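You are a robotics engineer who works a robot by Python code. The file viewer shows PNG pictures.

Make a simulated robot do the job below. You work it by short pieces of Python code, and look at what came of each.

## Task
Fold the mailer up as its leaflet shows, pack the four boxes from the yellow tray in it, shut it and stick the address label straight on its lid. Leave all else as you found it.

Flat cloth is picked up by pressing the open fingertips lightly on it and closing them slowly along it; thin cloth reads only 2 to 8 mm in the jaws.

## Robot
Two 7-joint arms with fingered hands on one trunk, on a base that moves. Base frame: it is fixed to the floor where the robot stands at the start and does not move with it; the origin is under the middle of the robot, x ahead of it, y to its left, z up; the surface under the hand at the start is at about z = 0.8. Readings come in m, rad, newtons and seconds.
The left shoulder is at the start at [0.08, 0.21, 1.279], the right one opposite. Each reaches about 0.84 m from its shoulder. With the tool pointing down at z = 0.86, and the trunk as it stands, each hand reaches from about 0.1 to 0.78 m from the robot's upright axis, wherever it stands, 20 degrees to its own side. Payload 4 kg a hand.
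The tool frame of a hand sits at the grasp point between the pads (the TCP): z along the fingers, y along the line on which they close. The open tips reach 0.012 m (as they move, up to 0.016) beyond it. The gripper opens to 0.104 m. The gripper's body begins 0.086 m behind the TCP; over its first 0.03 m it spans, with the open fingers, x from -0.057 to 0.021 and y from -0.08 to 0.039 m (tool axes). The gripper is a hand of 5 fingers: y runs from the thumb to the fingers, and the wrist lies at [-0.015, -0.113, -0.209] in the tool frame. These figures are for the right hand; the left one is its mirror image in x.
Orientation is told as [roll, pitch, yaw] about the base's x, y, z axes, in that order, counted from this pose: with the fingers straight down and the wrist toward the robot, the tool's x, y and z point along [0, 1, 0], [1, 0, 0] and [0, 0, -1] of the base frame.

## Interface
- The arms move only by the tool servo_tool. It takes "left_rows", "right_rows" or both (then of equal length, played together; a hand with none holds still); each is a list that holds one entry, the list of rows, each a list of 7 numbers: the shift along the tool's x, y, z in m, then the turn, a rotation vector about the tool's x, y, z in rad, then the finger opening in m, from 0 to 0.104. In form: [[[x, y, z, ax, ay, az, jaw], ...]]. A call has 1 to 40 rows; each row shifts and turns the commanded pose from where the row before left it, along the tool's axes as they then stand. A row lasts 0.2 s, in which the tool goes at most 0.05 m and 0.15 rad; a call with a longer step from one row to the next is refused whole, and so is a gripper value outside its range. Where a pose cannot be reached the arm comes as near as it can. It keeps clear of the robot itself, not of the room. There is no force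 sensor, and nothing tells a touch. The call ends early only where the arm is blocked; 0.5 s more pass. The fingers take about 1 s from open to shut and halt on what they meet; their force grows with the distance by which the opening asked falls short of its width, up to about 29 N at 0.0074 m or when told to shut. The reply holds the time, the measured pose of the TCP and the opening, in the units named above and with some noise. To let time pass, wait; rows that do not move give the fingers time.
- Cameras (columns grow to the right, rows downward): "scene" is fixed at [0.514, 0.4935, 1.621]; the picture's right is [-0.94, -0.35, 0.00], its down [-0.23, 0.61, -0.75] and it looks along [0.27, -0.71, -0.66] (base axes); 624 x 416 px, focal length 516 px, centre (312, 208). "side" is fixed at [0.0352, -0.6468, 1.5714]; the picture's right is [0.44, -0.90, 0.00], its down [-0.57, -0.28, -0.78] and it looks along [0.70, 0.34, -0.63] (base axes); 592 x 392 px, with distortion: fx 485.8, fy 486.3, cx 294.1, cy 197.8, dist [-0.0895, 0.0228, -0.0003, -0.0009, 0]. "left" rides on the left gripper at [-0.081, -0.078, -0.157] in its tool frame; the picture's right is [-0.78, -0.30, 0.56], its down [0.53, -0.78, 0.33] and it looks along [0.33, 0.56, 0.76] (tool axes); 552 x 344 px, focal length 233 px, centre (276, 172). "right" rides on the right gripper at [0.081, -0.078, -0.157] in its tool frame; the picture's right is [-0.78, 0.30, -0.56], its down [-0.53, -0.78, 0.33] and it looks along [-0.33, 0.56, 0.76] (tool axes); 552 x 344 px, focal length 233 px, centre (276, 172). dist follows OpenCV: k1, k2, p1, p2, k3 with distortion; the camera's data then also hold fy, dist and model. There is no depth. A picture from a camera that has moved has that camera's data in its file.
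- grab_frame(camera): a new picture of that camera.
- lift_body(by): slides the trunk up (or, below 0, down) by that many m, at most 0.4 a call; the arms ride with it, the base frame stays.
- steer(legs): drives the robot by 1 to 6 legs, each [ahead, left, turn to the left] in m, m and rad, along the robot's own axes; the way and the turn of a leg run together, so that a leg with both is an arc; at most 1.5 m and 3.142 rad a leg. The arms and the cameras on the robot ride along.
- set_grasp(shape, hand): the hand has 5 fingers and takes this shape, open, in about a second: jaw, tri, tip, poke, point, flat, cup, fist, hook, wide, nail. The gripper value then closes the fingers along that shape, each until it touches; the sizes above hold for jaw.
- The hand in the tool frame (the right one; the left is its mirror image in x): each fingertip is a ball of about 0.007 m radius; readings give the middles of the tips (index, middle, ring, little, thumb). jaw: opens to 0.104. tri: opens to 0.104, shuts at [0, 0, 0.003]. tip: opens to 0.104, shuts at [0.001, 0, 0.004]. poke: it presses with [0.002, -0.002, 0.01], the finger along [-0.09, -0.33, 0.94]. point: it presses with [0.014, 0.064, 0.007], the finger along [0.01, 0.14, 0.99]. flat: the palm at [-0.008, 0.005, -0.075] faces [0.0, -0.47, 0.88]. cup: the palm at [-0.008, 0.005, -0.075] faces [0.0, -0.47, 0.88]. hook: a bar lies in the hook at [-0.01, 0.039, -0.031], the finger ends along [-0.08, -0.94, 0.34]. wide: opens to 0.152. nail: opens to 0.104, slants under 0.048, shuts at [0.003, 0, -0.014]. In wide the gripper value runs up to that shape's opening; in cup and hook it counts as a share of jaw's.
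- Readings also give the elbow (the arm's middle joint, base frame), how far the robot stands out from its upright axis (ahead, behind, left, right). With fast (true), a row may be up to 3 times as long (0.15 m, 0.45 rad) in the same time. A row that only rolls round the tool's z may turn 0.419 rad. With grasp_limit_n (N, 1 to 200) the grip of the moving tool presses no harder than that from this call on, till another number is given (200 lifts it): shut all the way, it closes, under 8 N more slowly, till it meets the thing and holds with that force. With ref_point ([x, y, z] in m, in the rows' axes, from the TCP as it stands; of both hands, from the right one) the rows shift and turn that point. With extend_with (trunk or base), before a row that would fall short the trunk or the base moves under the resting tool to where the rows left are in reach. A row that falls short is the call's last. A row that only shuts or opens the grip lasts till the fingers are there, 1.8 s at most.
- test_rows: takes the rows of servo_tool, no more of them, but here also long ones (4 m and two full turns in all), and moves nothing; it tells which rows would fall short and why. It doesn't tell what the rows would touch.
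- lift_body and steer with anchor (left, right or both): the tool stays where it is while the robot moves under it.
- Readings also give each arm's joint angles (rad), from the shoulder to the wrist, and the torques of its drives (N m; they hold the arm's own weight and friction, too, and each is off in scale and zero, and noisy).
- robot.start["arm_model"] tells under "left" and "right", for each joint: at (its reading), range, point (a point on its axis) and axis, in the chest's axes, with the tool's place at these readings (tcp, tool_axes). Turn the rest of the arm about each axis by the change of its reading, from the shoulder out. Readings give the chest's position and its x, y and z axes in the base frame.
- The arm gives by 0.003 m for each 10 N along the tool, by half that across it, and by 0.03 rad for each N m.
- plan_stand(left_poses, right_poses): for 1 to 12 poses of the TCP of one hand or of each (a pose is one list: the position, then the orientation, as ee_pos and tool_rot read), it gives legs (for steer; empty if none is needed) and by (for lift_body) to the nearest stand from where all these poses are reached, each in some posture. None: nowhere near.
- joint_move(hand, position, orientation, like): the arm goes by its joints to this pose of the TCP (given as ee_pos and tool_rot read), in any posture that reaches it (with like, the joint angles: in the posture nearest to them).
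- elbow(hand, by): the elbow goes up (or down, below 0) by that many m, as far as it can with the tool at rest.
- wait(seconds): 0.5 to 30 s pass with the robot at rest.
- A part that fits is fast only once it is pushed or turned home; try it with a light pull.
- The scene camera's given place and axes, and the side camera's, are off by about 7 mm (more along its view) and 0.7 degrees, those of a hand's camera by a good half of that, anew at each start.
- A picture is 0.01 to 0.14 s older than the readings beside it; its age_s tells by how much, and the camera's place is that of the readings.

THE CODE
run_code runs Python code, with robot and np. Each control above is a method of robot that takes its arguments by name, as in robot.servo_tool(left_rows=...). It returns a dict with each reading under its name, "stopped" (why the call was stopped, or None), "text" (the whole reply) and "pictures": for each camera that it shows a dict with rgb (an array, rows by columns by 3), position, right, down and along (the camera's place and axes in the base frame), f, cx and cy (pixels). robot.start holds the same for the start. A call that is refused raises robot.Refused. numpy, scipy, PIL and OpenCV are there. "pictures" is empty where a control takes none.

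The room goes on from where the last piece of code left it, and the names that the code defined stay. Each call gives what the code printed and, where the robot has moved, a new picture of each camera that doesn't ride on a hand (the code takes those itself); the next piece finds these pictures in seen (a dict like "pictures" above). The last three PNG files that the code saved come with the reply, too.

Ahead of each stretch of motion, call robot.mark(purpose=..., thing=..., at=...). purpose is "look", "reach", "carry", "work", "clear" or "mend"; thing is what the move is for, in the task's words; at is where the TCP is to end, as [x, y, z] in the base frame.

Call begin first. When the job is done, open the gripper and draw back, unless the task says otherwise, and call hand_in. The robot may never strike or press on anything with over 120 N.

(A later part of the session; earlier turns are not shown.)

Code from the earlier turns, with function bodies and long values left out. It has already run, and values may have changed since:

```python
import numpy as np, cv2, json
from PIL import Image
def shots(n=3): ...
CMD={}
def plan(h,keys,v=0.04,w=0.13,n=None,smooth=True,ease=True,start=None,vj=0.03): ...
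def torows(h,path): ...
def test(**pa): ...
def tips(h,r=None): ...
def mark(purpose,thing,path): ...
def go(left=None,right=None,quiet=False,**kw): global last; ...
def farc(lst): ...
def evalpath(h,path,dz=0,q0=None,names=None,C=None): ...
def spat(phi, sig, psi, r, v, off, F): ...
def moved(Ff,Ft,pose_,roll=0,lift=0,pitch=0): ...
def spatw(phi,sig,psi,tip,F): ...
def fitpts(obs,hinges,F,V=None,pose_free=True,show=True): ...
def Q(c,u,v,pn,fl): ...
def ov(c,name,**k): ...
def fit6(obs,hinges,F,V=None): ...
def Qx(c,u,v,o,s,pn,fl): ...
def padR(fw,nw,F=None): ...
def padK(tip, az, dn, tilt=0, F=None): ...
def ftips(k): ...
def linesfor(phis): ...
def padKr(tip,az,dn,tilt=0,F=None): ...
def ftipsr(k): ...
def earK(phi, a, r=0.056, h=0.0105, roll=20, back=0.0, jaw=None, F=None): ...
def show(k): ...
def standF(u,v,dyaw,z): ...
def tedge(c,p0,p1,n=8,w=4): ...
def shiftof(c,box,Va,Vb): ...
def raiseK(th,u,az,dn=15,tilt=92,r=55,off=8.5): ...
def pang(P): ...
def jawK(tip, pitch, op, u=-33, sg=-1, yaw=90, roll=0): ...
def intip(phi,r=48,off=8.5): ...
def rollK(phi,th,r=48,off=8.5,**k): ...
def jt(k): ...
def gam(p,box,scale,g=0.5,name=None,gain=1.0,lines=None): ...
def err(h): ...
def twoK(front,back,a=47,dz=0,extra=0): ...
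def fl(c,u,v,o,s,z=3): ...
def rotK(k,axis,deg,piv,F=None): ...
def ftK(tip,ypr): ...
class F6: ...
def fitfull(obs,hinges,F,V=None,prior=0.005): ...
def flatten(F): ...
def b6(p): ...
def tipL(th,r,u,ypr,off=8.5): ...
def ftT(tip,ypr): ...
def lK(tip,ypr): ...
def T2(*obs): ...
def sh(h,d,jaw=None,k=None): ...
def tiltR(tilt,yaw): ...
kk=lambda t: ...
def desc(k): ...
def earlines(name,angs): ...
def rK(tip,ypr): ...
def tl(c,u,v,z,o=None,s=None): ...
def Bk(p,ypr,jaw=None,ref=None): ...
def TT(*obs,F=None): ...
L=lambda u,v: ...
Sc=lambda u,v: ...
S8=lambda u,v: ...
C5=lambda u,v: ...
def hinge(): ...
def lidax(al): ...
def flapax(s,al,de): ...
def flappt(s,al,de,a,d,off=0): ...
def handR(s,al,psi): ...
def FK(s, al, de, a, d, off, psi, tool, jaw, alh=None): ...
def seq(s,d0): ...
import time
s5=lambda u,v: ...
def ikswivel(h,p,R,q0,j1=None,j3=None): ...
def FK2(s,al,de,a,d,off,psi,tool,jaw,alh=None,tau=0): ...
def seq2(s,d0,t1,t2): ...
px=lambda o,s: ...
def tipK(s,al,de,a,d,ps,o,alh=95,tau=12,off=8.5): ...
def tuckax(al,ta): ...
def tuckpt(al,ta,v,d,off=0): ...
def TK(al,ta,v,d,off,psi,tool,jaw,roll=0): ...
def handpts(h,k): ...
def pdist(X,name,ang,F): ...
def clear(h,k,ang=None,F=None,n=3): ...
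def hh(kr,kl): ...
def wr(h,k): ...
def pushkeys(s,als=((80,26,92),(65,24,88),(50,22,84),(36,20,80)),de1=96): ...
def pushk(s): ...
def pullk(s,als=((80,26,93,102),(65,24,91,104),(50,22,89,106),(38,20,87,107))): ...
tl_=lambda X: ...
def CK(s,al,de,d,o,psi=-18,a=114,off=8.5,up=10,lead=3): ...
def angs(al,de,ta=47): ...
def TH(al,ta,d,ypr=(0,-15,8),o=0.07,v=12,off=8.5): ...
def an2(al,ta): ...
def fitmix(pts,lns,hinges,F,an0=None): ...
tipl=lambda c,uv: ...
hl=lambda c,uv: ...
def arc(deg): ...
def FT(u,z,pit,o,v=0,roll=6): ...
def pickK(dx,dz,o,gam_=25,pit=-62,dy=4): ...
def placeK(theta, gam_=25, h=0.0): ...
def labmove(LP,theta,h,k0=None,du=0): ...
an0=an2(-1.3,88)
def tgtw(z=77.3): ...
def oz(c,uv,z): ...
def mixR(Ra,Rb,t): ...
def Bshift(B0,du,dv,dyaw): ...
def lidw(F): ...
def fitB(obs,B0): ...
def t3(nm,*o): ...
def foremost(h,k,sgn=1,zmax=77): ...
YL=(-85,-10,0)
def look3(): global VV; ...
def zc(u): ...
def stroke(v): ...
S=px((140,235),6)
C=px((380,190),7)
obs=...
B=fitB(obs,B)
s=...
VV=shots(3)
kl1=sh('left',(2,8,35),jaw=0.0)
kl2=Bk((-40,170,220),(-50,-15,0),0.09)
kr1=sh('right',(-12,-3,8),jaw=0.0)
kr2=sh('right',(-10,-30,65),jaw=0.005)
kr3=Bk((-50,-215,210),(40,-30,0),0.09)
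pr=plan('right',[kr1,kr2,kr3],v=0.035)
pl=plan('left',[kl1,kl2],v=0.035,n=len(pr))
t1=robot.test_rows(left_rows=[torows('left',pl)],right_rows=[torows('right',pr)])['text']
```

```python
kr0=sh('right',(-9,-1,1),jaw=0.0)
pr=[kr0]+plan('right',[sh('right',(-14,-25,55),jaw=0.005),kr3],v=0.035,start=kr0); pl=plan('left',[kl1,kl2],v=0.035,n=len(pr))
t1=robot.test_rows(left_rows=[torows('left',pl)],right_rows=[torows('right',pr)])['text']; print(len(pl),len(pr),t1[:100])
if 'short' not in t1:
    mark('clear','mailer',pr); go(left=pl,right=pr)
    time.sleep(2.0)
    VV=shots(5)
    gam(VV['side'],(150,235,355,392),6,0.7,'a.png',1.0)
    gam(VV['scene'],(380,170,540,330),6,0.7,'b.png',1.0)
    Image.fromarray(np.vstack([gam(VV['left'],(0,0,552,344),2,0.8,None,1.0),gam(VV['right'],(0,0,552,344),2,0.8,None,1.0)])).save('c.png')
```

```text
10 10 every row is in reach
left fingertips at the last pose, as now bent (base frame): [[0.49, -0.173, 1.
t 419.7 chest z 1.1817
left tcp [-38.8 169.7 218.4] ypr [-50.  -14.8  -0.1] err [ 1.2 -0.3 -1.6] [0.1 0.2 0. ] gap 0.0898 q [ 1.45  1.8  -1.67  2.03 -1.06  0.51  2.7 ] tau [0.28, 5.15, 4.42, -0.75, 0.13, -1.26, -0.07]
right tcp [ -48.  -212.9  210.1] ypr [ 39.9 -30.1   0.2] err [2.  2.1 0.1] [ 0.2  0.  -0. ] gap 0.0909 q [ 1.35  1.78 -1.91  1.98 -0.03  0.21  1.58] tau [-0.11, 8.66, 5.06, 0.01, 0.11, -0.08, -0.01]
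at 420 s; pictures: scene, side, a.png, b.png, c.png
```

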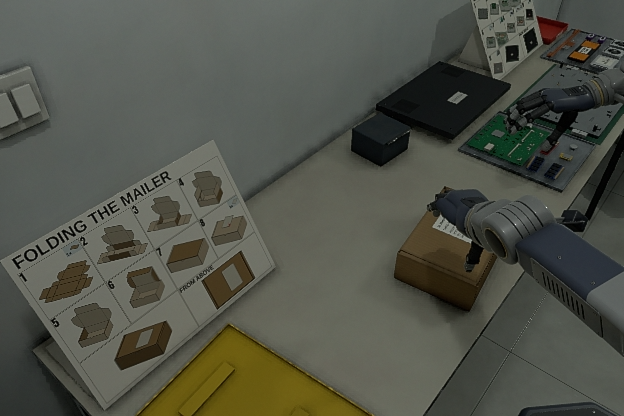

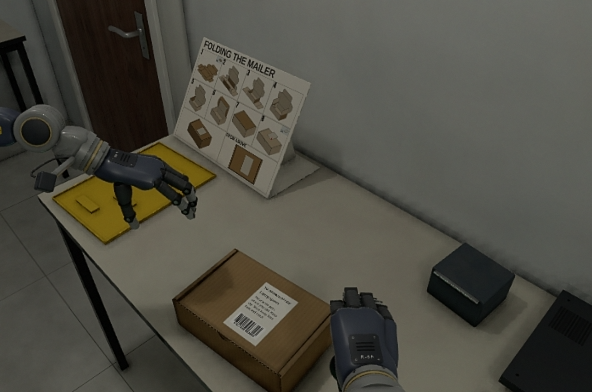

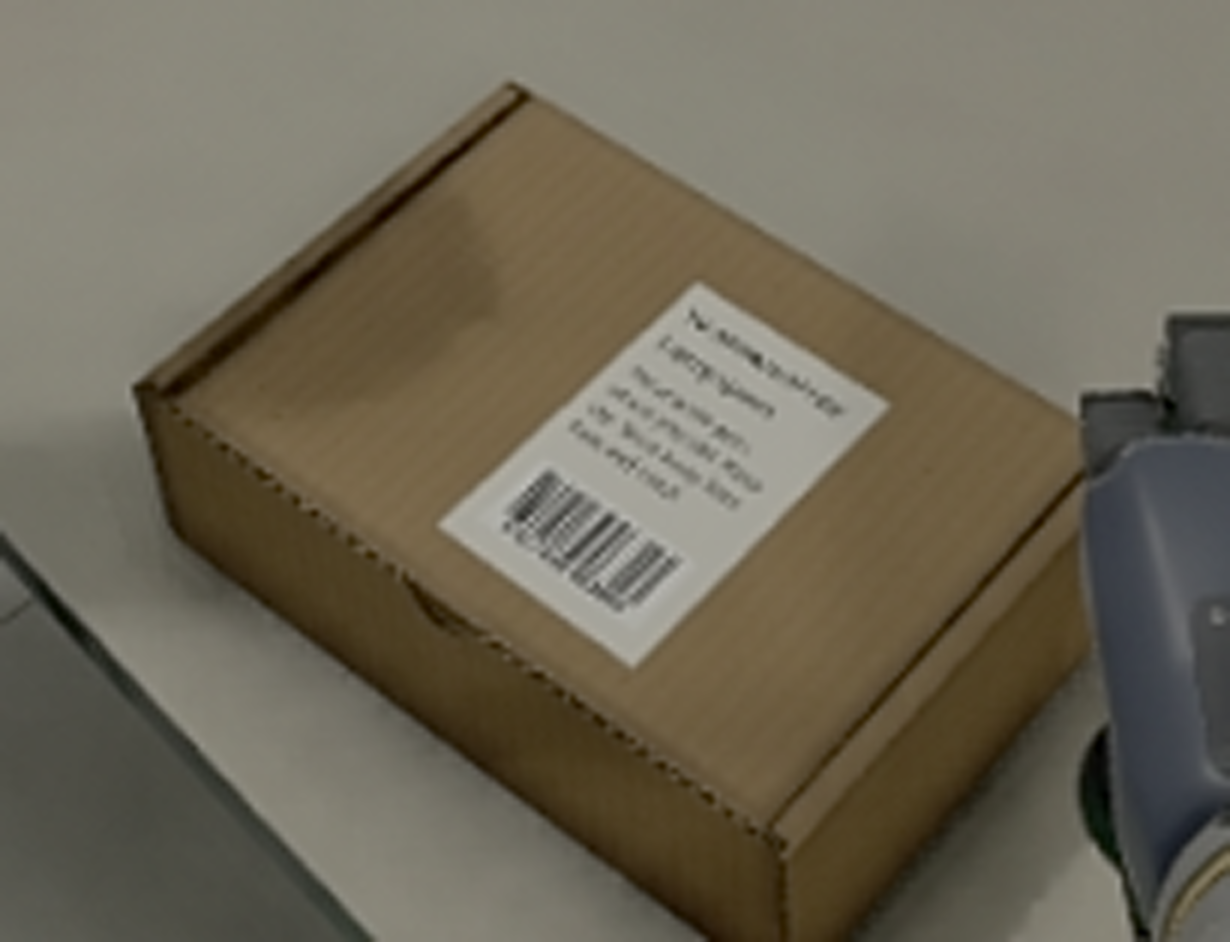

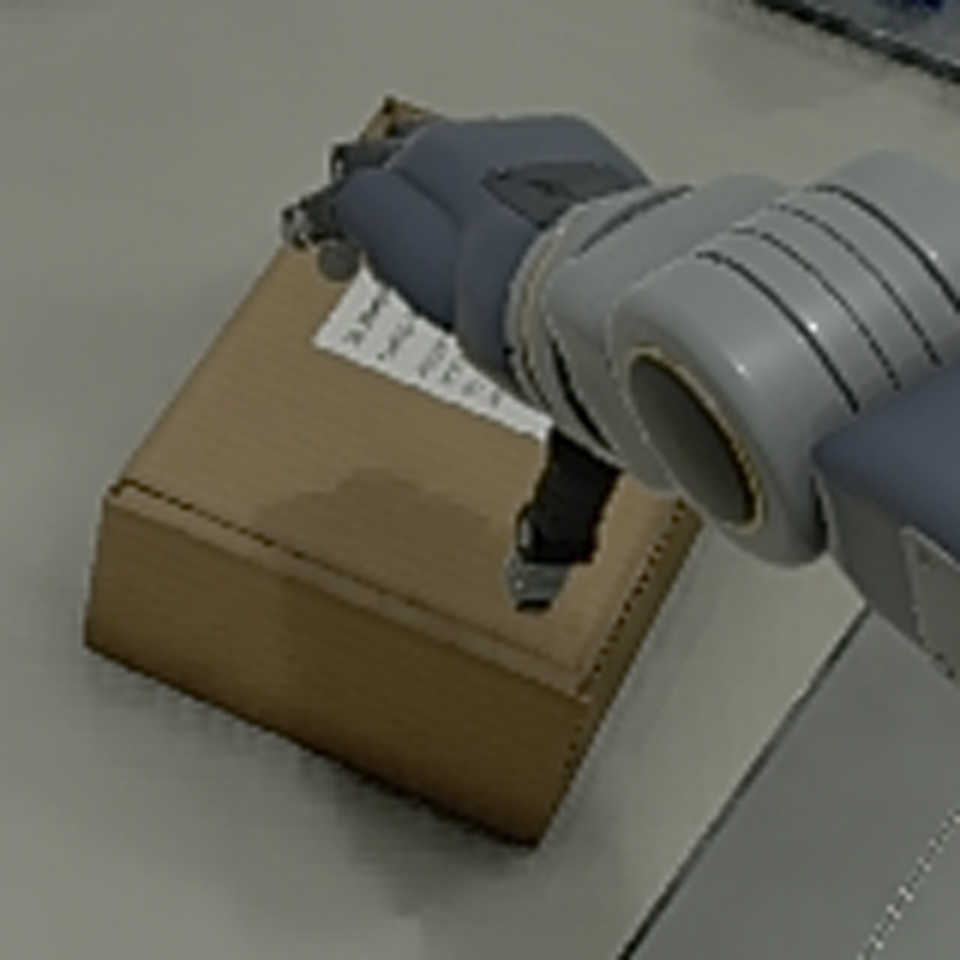

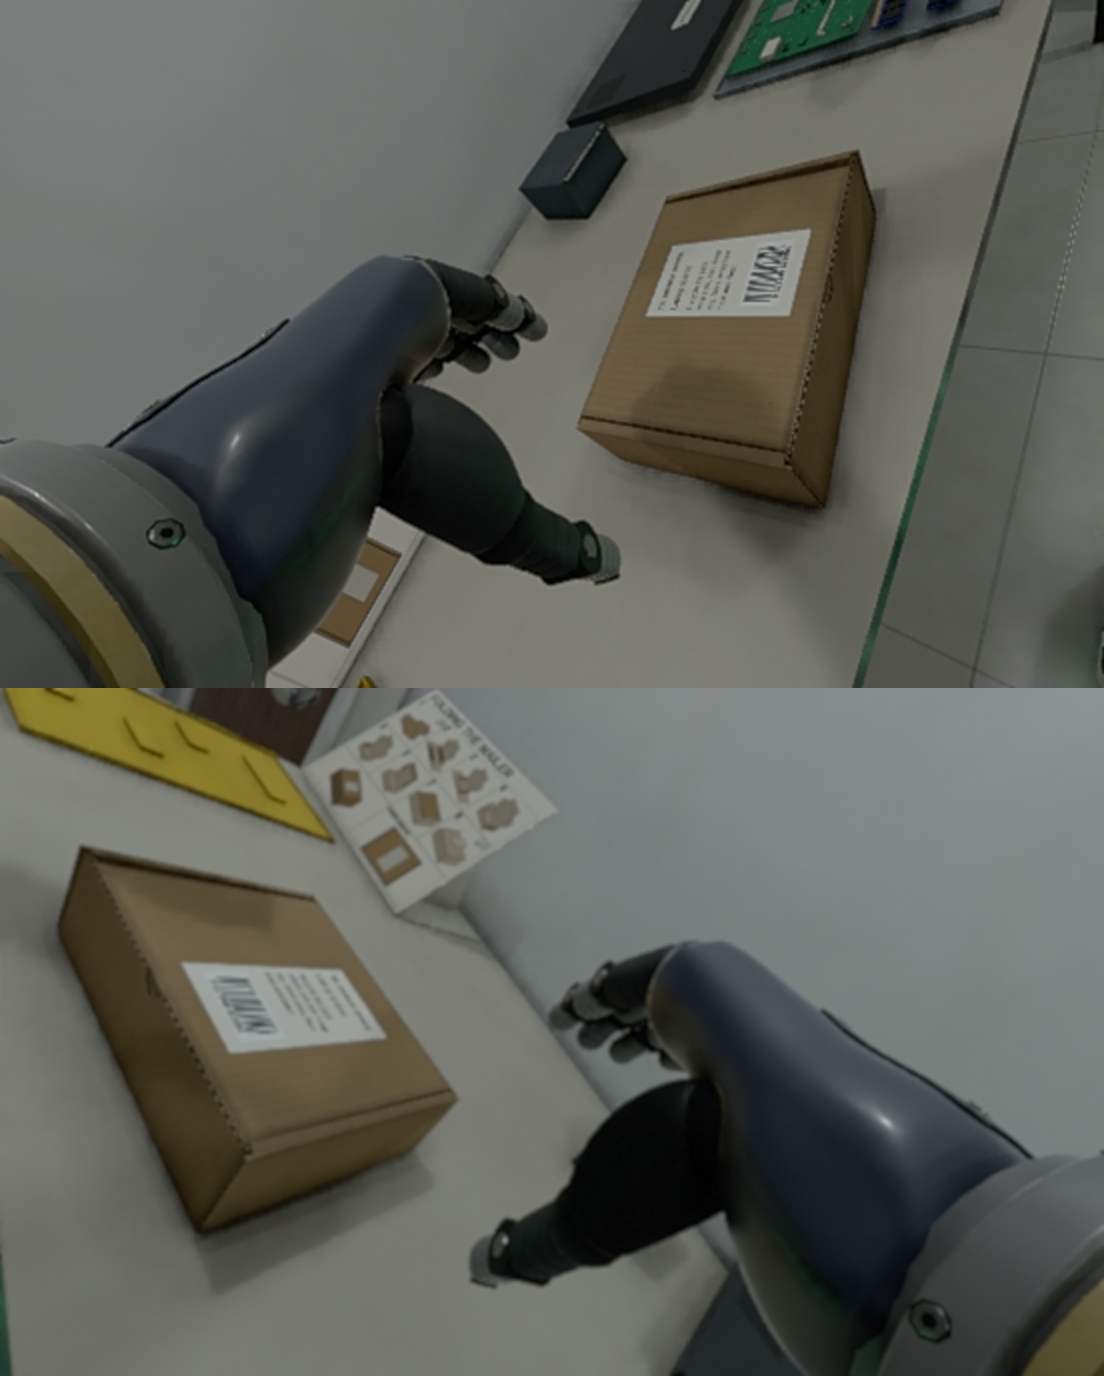

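```python
S=px((150,235),6)
P={n:oz('side',S(*uv),z) for n,uv,z in [('fL',(699,281),77.6),('fR',(889,405),77.6),('nL',(437,526),74.6),('nR',(634,668),74.6),('lidbL',(531,94),78),('lidb2',(1080,425),78),('lidR1',(1080,472),77),('lidR2',(775,825),74)]}
ang=lambda a,b:np.degrees(np.arctan2(*(P[a]-P[b])[1::-1]))
print(P); print('label sides',ang('fL','nL'),ang('fR','nR'),'label ends',ang('fL','fR')-90,ang('nL','nR')-90,'lid back edge',ang('lidbL','lidb2')-90)
a=np.hstack([robot.start['pictures']['scene']['rgb'],np.asarray(VV['scene']['rgb']).astype(np.uint8)])
b=np.hstack([robot.start['pictures']['side']['rgb'],np.asarray(VV['side']['rgb']).astype(np.uint8)])
Image.fromarray(a).save('a.png'); Image.fromarray(b).save('b.png')
gam(VV['scene'],(90,180,290,390),5,0.8,'c.png',1.1)
```

```text
{'fL': array([55.3, 19.3, 77.6]), 'fR': array([ 54.6, -56.8,  77.6]), 'nL': array([-59.9,  18. ,  74.6]), 'nR': array([-59. , -58.1,  74.6]), 'lidbL': array([ 80.5, 116.2,  78. ]), 'lidb2': array([  84. , -105.6,   78. ]), 'lidR1': array([  70.8, -115.3,   77. ]), 'lidR2': array([ -71. , -119.4,   74. ])}
label sides 0.6465395127275543 0.6556449136421011 label ends -0.5270159599342037 0.677579469440289 lid back edge 0.9040513337907043
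at 420 s; pictures: a.png, b.png, c.png
```

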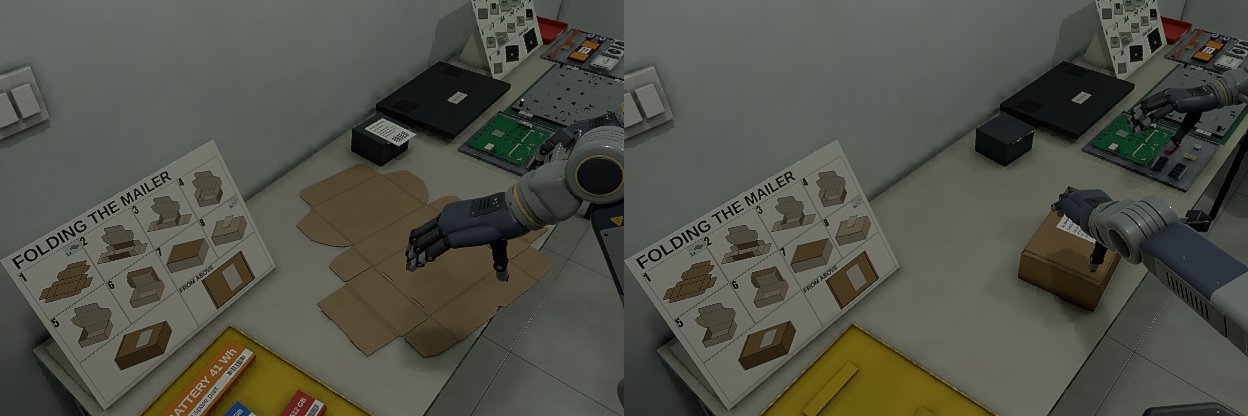

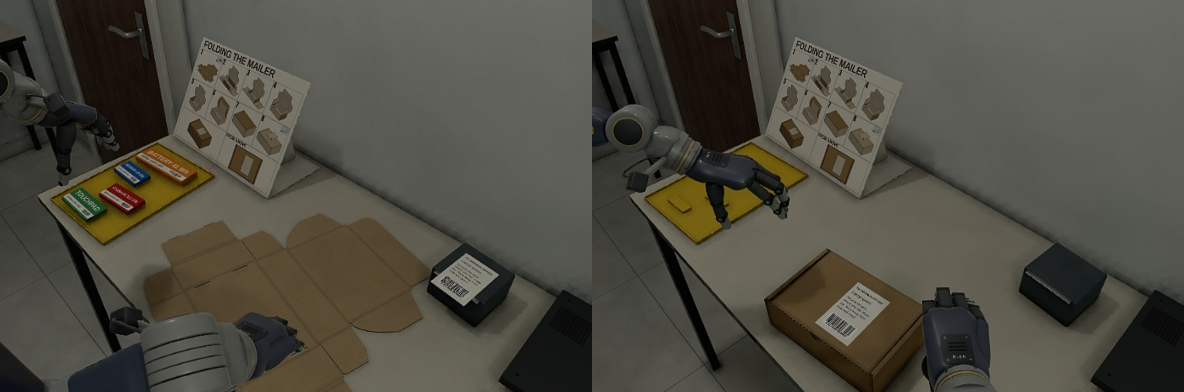

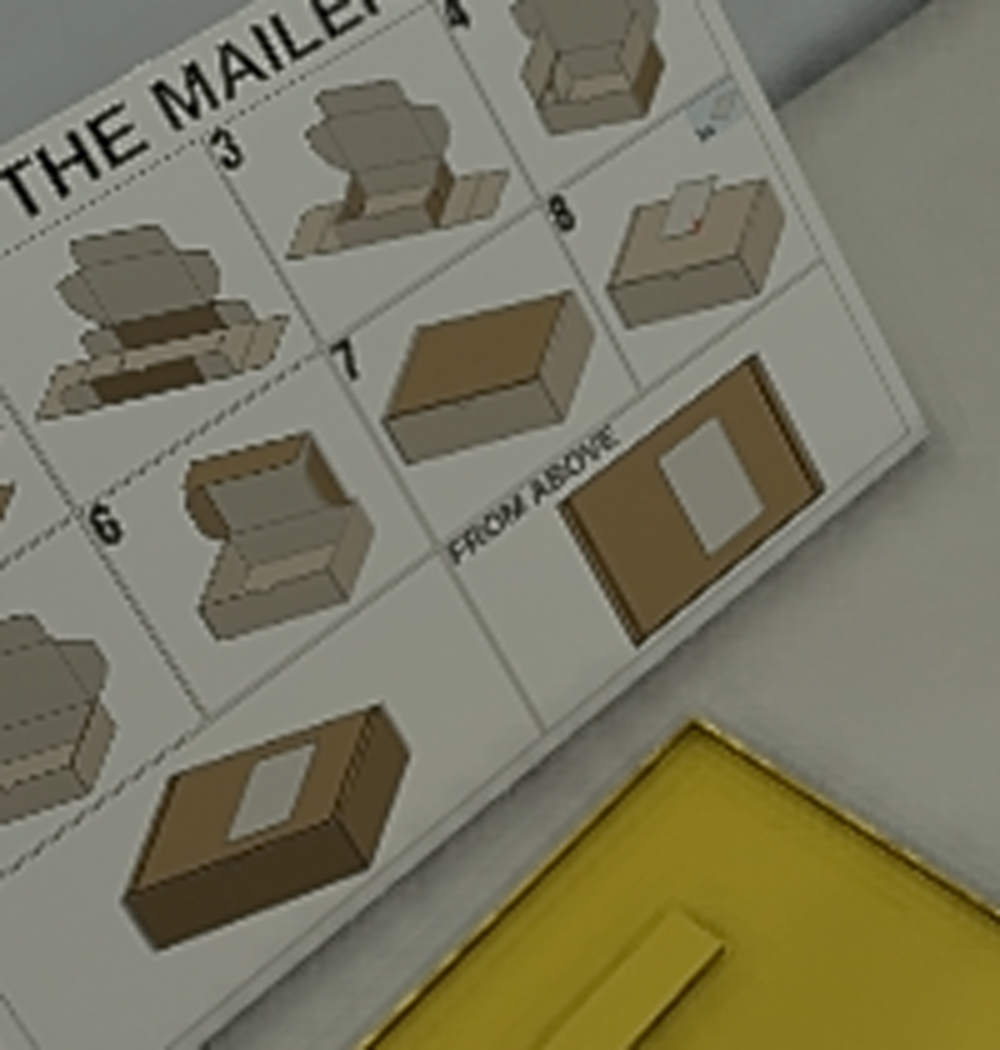

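Request:
hand_in()

```text
Handed in.
```

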